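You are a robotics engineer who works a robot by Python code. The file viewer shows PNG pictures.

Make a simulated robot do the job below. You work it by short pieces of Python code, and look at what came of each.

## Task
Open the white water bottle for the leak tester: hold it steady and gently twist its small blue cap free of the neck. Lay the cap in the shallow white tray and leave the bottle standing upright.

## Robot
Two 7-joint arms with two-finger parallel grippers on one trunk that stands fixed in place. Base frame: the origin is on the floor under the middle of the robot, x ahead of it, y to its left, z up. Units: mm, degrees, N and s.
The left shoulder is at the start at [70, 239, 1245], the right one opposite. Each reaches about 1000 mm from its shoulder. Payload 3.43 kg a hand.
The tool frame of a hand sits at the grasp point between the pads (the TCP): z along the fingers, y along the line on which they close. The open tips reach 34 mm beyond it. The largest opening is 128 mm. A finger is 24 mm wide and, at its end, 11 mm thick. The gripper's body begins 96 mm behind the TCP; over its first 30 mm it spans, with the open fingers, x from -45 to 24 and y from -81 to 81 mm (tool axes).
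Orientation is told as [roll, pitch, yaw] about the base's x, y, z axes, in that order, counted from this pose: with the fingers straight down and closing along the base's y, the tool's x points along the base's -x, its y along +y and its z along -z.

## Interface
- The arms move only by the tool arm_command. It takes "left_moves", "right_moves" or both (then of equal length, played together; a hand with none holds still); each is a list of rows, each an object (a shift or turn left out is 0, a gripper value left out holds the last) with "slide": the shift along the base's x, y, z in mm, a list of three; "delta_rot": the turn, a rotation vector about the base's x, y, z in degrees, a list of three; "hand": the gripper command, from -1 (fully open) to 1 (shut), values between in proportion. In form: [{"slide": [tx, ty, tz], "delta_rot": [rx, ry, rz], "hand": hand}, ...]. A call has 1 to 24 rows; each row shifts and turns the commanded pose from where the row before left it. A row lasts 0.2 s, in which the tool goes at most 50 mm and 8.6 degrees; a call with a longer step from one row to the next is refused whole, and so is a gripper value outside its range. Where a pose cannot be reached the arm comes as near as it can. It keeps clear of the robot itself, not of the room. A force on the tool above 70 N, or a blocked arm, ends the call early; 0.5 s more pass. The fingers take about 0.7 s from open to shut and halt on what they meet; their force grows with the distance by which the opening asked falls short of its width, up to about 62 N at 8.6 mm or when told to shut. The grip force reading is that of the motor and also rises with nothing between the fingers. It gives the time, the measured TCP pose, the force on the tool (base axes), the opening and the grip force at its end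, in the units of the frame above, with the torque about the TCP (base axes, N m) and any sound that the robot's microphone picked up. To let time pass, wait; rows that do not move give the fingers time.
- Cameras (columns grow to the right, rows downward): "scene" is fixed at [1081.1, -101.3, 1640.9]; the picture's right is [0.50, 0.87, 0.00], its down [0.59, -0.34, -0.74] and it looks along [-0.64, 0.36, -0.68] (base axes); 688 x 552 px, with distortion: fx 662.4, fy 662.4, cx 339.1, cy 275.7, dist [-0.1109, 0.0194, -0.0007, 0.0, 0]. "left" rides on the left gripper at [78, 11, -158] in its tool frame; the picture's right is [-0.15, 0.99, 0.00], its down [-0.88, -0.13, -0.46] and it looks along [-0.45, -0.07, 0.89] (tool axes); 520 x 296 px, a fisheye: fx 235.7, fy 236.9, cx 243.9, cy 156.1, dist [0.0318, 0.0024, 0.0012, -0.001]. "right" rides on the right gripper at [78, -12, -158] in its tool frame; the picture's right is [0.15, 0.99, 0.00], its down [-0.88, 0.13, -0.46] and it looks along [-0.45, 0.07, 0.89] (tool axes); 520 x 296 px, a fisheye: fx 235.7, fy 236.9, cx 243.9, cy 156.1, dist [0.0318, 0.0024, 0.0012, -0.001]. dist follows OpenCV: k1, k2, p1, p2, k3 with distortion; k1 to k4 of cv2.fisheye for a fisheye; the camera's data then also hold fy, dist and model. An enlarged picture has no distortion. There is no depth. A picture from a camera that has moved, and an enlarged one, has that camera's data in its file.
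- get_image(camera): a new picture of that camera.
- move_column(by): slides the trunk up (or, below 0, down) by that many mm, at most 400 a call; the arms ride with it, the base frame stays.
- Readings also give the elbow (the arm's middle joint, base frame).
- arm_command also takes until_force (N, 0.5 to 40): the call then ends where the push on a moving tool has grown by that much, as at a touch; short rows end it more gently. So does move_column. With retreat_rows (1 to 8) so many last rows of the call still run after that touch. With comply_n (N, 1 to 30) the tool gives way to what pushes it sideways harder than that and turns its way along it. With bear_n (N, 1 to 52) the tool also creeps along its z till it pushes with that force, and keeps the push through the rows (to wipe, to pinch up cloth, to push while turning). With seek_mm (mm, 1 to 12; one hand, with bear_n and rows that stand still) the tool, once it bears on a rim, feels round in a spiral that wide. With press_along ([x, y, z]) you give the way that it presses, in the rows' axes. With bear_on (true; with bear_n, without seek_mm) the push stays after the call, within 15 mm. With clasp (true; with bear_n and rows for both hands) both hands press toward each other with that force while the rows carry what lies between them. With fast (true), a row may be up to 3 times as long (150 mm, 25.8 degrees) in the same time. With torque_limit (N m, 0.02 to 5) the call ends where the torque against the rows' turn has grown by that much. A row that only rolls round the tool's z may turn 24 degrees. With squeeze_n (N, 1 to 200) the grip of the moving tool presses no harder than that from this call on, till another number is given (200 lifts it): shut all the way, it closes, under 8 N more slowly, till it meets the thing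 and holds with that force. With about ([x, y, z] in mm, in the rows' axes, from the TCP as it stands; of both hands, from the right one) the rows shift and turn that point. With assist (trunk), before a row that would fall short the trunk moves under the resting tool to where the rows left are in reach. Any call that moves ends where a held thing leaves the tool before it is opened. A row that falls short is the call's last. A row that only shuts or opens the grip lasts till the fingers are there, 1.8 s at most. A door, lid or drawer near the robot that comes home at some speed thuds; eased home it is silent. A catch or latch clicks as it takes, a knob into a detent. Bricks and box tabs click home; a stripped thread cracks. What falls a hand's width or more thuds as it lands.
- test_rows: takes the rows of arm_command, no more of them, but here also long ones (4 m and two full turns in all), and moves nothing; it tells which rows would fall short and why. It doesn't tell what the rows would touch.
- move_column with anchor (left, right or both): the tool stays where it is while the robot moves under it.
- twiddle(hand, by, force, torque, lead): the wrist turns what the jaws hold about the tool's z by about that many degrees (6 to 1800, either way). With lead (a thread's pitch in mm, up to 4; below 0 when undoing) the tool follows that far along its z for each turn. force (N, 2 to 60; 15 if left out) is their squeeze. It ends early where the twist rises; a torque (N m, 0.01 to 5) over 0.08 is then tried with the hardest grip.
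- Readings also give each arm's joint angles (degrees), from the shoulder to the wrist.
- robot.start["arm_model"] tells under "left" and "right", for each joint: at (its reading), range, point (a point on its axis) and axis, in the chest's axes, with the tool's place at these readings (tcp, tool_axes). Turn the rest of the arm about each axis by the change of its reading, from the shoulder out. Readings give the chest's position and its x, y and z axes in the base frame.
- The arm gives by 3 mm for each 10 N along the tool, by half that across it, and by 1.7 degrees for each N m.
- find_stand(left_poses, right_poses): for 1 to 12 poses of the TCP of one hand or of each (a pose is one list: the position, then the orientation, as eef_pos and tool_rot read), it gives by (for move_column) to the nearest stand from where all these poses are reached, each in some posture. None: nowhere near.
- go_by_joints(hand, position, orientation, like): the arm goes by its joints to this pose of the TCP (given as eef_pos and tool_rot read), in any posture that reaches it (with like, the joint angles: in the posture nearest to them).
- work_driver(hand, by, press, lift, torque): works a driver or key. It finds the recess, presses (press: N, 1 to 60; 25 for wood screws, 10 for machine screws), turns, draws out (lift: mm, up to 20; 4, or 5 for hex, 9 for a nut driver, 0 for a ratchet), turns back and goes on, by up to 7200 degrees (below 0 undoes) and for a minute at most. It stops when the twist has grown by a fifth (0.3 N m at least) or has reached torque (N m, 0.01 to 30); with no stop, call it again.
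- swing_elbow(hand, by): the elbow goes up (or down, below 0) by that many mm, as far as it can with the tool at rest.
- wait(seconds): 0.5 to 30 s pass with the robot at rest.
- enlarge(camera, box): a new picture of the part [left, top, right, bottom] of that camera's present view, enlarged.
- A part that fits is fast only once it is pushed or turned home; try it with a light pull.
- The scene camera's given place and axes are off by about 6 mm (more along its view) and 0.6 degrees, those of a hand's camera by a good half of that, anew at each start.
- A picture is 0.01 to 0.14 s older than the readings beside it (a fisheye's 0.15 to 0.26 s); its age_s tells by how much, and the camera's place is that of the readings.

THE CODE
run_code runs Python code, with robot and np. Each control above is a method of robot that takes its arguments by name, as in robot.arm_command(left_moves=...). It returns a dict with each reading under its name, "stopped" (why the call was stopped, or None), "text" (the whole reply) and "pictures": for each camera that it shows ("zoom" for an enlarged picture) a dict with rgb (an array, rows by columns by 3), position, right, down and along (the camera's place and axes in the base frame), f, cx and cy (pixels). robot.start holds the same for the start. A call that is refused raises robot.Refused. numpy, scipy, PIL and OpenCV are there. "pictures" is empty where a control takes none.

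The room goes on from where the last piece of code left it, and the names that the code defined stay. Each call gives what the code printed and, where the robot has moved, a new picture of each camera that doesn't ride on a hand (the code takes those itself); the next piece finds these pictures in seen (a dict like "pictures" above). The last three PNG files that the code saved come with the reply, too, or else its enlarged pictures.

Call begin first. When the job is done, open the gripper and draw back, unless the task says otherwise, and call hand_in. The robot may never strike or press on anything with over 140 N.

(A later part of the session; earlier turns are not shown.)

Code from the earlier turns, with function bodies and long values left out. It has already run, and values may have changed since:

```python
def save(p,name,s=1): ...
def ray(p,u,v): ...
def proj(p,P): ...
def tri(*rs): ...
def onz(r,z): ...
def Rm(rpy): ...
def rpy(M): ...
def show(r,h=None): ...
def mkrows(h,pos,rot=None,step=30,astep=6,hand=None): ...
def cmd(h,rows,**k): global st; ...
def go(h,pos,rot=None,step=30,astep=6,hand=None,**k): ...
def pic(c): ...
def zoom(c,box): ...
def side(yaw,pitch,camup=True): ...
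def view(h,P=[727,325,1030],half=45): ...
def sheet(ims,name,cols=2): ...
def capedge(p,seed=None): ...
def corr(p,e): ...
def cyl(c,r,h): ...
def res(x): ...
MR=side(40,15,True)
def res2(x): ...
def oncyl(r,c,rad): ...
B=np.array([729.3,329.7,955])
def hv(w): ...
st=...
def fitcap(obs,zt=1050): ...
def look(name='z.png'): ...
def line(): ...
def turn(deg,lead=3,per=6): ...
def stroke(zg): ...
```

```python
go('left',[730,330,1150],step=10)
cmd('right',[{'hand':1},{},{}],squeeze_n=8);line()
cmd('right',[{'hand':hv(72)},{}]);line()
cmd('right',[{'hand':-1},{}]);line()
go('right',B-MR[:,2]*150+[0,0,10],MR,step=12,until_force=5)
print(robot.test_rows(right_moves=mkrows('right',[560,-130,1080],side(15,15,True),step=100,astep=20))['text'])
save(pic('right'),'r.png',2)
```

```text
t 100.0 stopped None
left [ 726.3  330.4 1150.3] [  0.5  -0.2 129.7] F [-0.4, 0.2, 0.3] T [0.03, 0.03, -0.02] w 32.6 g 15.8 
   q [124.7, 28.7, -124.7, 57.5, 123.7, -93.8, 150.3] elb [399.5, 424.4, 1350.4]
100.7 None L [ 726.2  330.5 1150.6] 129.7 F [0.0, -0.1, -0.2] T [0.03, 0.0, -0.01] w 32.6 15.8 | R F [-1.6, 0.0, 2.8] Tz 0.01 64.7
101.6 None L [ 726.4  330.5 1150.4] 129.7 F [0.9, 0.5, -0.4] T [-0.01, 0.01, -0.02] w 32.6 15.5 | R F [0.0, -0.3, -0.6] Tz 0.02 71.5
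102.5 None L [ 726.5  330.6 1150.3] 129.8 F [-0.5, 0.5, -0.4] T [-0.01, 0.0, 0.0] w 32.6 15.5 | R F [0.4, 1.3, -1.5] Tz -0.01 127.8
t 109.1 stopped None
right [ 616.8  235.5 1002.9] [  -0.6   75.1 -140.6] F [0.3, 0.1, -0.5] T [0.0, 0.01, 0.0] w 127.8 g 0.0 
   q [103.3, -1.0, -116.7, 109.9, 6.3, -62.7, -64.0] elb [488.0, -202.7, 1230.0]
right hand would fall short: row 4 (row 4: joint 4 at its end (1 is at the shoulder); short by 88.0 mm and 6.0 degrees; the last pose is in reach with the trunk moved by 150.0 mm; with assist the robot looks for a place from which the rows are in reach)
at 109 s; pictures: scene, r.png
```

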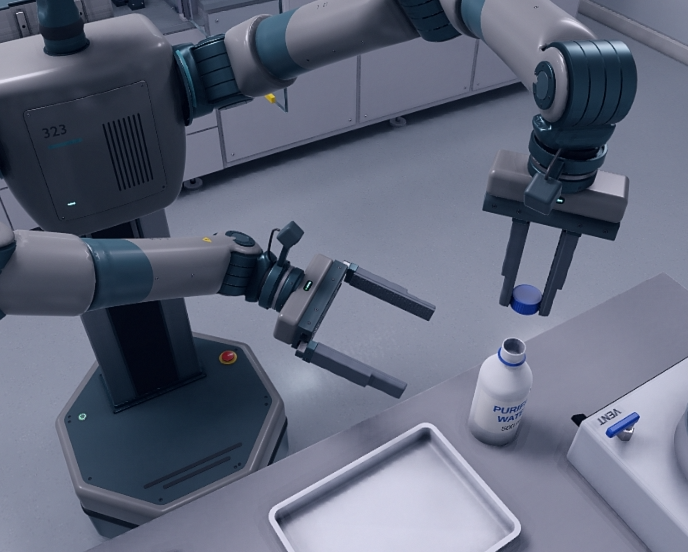

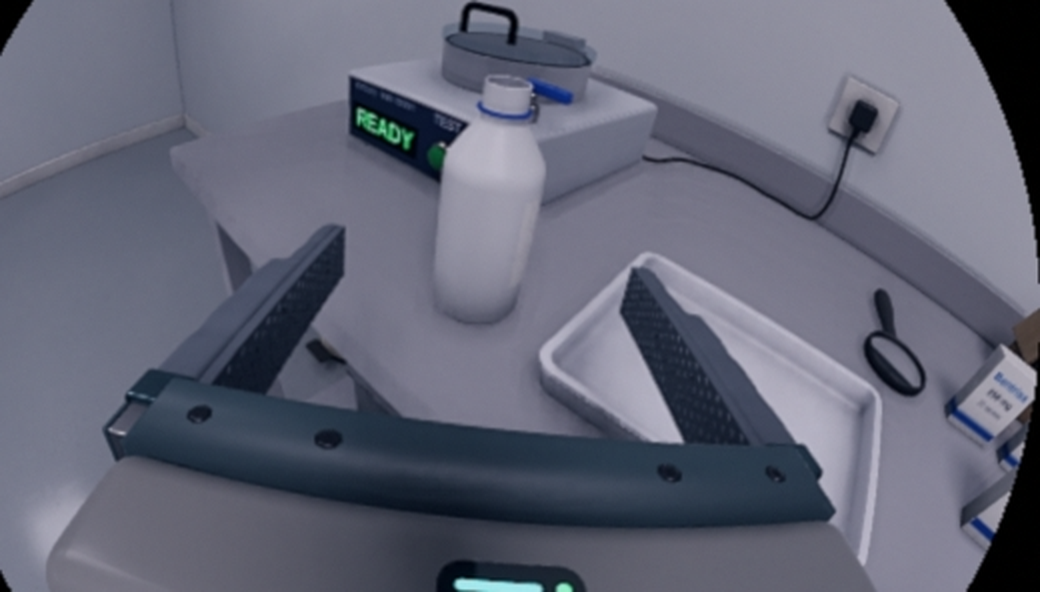

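```python
MP=side(40,55,True)
t=robot.test_rows(right_moves=mkrows('right',[580,-140,1080],MP,step=100,astep=20))['text'];print(t)
if 'every row' in t:
    go('right',[580,-140,1080],MP,step=25)
    rows=mkrows('left',[770,145,1130],[0,0,0],step=100,astep=30)+[{'slide':[0,0,-215]}]
    t=robot.test_rows(left_moves=rows)['text'];print(t)
    if 'every row' in t:
        go('left',[770,145,1130],[0,0,0],step=20,astep=7)
        go('left',[770,145,990],[0,0,0],step=20)
        save(pic('left'),'l.png',2)
```

```text
every row is in reach
t 113.3 stopped None
right [ 579.7 -140.9 1080.2] [   0.2   35.  -139.8] F [0.5, 0.0, -0.2] T [0.02, -0.04, 0.02] w 127.8 g 0.0 
   q [146.1, 35.4, -142.0, 124.6, 99.6, -28.4, -143.2] elb [293.0, -467.3, 1428.6]
every row is in reach
t 117.7 stopped None
left [ 769.7  144.1 1129.3] [-0.3  0.  -0.1] F [0.3, -0.6, -0.1] T [0.01, -0.03, -0.02] w 32.6 g 15.3 
   q [113.3, 10.9, -107.0, 43.3, 114.6, -98.3, 30.7] elb [464.2, 291.2, 1305.0]
t 120.6 stopped None
left [769.4 146.4 989.6] [-0.1  0.3 -0.1] F [0.7, 0.2, 0.0] T [0.01, -0.02, 0.0] w 32.6 g 15.7 
   q [105.4, 15.7, -110.2, 56.2, 111.2, -85.3, 37.0] elb [478.8, 327.4, 1245.4]
at 121 s; pictures: scene, l.png
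```

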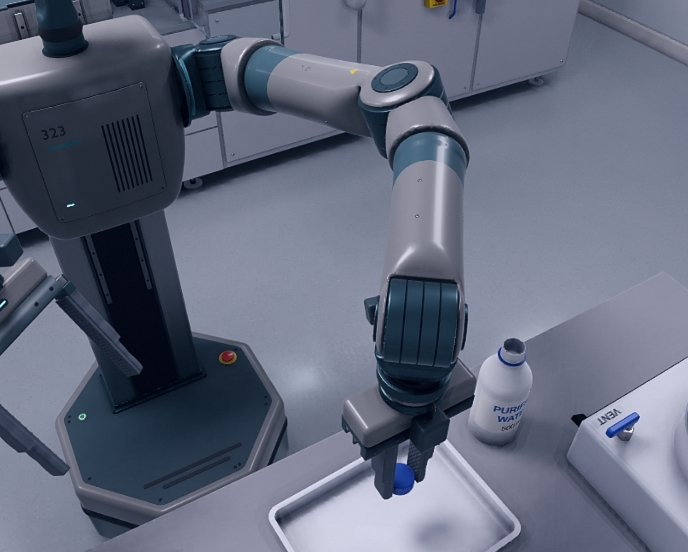

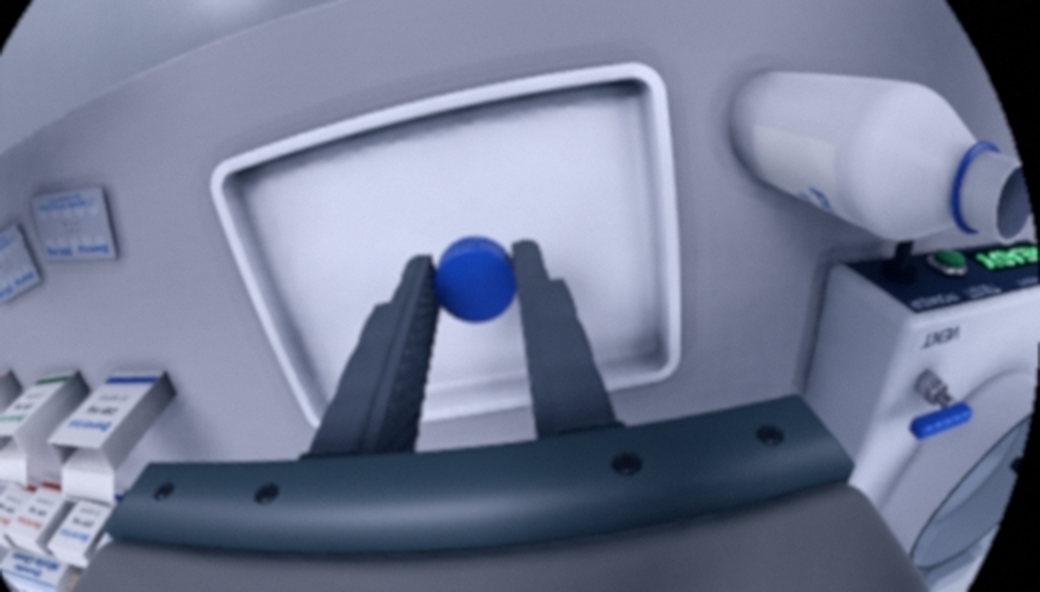

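```python
go('left',[770,145,940],[0,0,0],step=10,until_force=3)
if not st['stopped']:
    cmd('left',[{'slide':[0,0,-1.5]}]*24,until_force=2.5);line()
print(st['text'][:500])
st=robot.wait(seconds=0.5);print(st['left_mean force'],st['left_eef_pos'])
save(zoom('scene',[330,430,490,552]),'k5.png')
```

```text
t 123.1 stopped None
left [771.8 144.9 939.7] [ 0.4 -0.1 -0.2] F [-0.1, 1.2, -0.2] T [0.01, 0.0, 0.01] w 32.6 g 16.2 
   q [102.0, 15.8, -111.7, 57.5, 109.4, -81.1, 38.0] elb [486.2, 328.3, 1222.9]
127.1 stopped in row 18 (left hand): the force on the tool changed by as much as was asked; the commanded pose now lies on the row's line, as far along as the tool got L [771.8 146.1 917.9] -0.2 F [0.3, -0.6, 0.4] T [0.03, 0.0, -0.01] w 32.6 15.8 | R F [-0.1, -0.6, 0.7] Tz 0.01 127.8
time: 127.1
left_eef_pos: [771.8, 146.1, 917.9]
left_tool_rot: [0.4, -0.1, -0.2]
left_ft_force: [0.3, -0.6, 0.4]
left_wrist_torque: [0.03, 0.0, -0.01]
left_width: 32.6
left_grasp_force: 15.8
left_joint angles: [100.2, 15.9, -111.6, 57.7, 108.1, -79.8, 38.3]
left_elbow: [485.6, 326.8, 1208.3]
right_eef_pos: [578.7, -141.0, 1081.4]
right_tool_rot: [0.2, 35.0, -139.8]
right_ft_force: [-0.1, -0.6, 0.7]
right_wrist_torque: [-0.01, 0.01, 0.01]
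right_width: 127.8
right_grasp_force: 0.0
right_joint angl
[0.08, -0.06, 0.52] [771.8, 146.1, 917.9]
at 128 s; pictures: scene, k5.png
```

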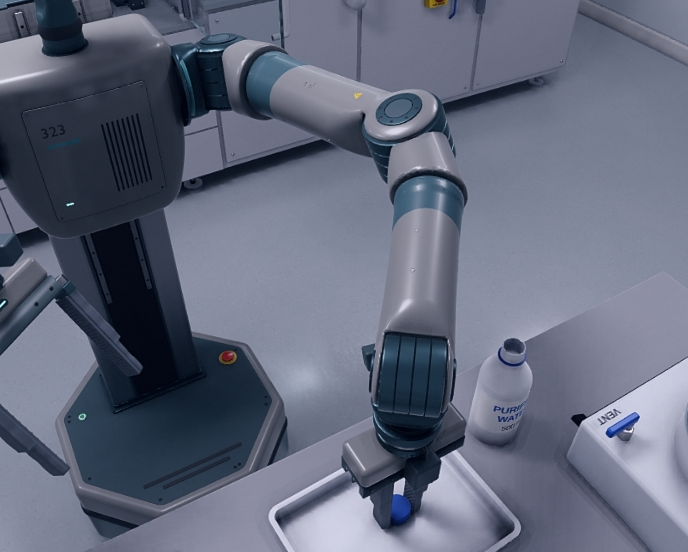

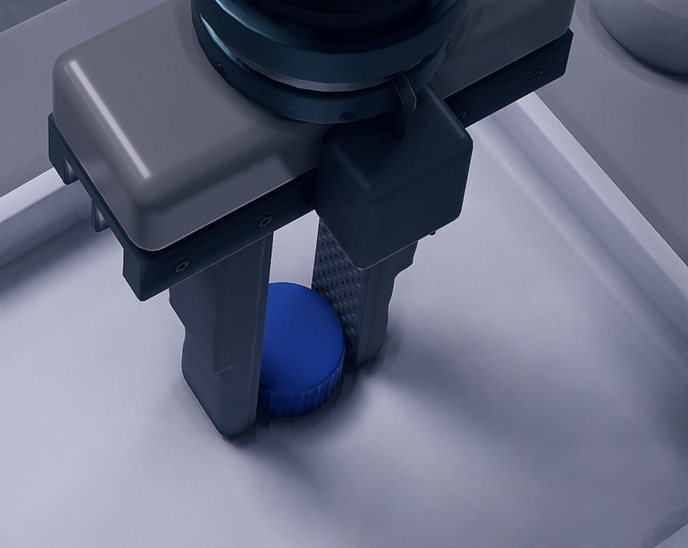

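```python
cmd('left',[{'hand':hv(40)},{}]);line()
cmd('left',[{'hand':hv(60)}]);line()
go('left',[771,146,960],step=8)
go('left',[760,146,1140],step=20)
go('left',[600,260,1170],step=25,hand=-1)
st=robot.wait(seconds=2);print(st['text'])
save(zoom('scene',[260,300,600,552]),'k6.png',1.4)
save(zoom('scene',[420,310,580,470]),'k7.png')
save(pic('left'),'l.png',2)
```

```text
128.5 None L [771.4 145.8 917.7] -0.1 F [0.1, -0.4, 0.0] T [0.01, 0.0, 0.01] w 39.7 0.1 | R F [0.3, 0.2, 0.4] Tz -0.02 127.8
128.8 None L [771.8 145.8 917.7] -0.1 F [0.8, -0.1, -0.1] T [0.03, 0.02, 0.01] w 59.4 0.2 | R F [1.1, 0.7, -0.3] Tz 0.0 127.8
t 130.5 stopped None
left [770.2 146.  959.8] [ 0.5  0.1 -0.1] F [0.8, 0.5, -0.3] T [-0.01, 0.0, -0.03] w 59.4 g 0.0 
   q [102.7, 15.9, -109.7, 57.1, 108.7, -83.6, 38.0] elb [483.6, 329.8, 1228.9]
t 133.1 stopped None
left [ 759.4  145.9 1140.1] [0.5 0.1 0. ] F [0.4, 0.2, 0.7] T [-0.01, -0.01, -0.03] w 59.4 g 0.1 
   q [114.1, 12.5, -104.9, 47.0, 113.2, -99.4, 33.3] elb [461.2, 299.9, 1313.9]
t 135.4 stopped None
left [ 600.5  262.1 1169.4] [ 0.3 -0.1  0.4] F [-1.1, -0.5, 0.2] T [-0.02, -0.02, 0.0] w 127.9 g 0.0 
   q [126.9, 39.8, -106.4, 90.7, 117.4, -97.9, 49.0] elb [354.6, 487.9, 1344.1]
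time: 137.4
left_eef_pos: [600.2, 262.1, 1169.5]
left_tool_rot: [0.3, -0.1, 0.4]
left_ft_force: [0.0, 0.3, -0.8]
left_mean force: [-0.09, 0.04, 0.01]
left_wrist_torque: [0.0, 0.03, 0.0]
left_width: 127.9
left_grasp_force: 0.0
left_joint angles: [126.9, 39.8, -106.4, 90.6, 117.4, -97.9, 49.0]
left_elbow: [354.6, 487.9, 1344.1]
right_eef_pos: [579.0, -140.8, 1081.5]
right_tool_rot: [0.3, 35.0, -139.8]
right_ft_force: [0.8, -0.3, 0.7]
right_mean force: [-0.07, -0.02, 0.04]
right_wrist_torque: [0.0, 0.02, 0.03]
right_width: 127.8
right_grasp_force: 0.0
right_joint angles: [146.0, 35.4, -141.9, 124.5, 99.7, -28.4, -143.3]
right_elbow: [291.3, -469.2, 1429.5]
trunk travel left (down, up): [-625.0, 315.0]
chest position: [5.0, 0.4, 1143.9]
chest axes: [[1.0, 0.0, -0.0038], [0.0, 1.0, -0.0002], [0.0038, 0.0002, 1.0]]
at 137 s; pictures: scene, k6.png, k7.png, l.png
```

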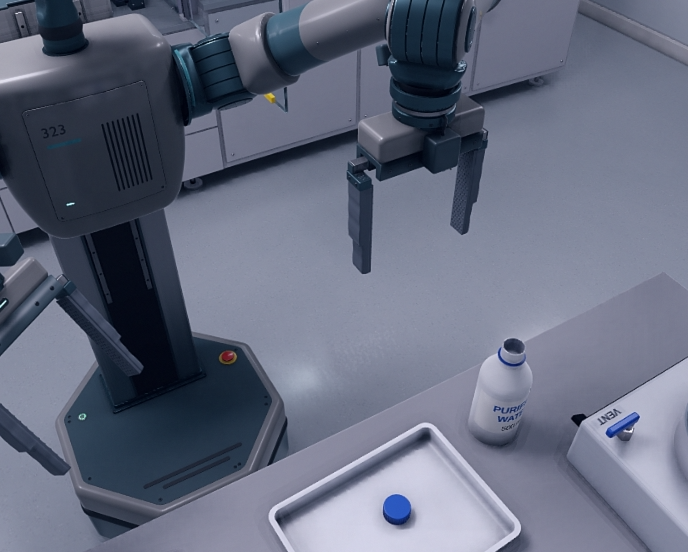

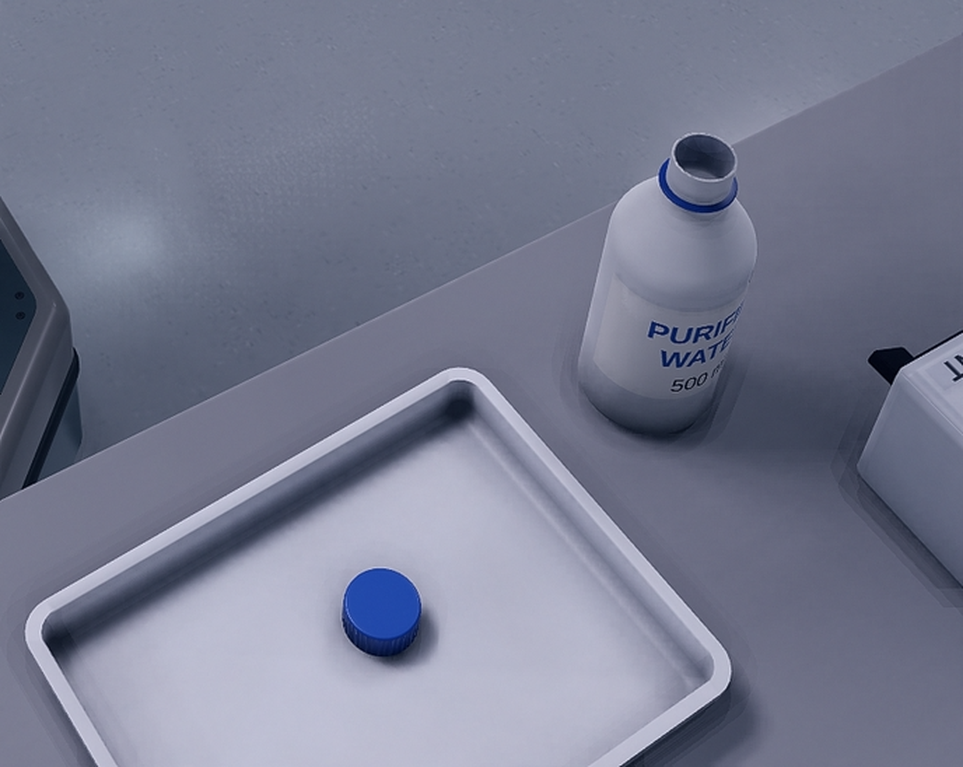

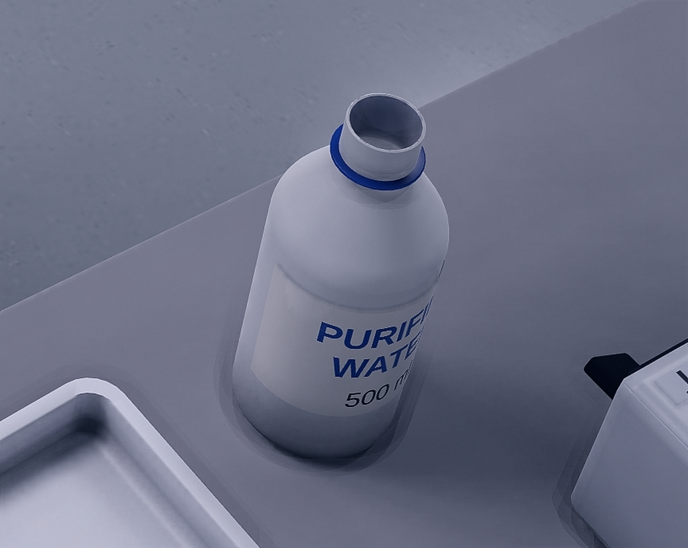

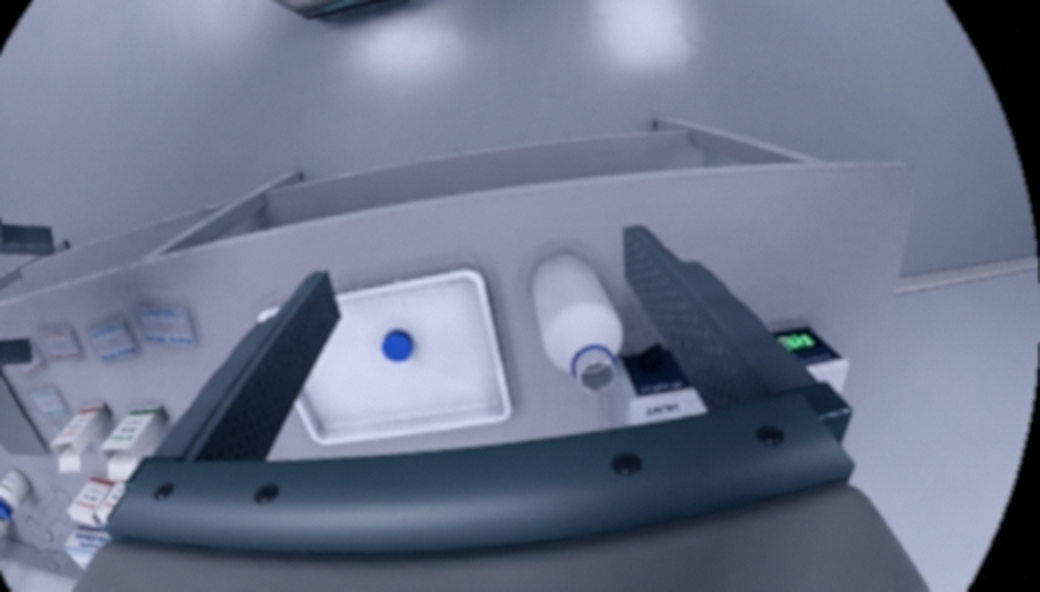

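Request:
hand_in()

```text
Handed in.
```

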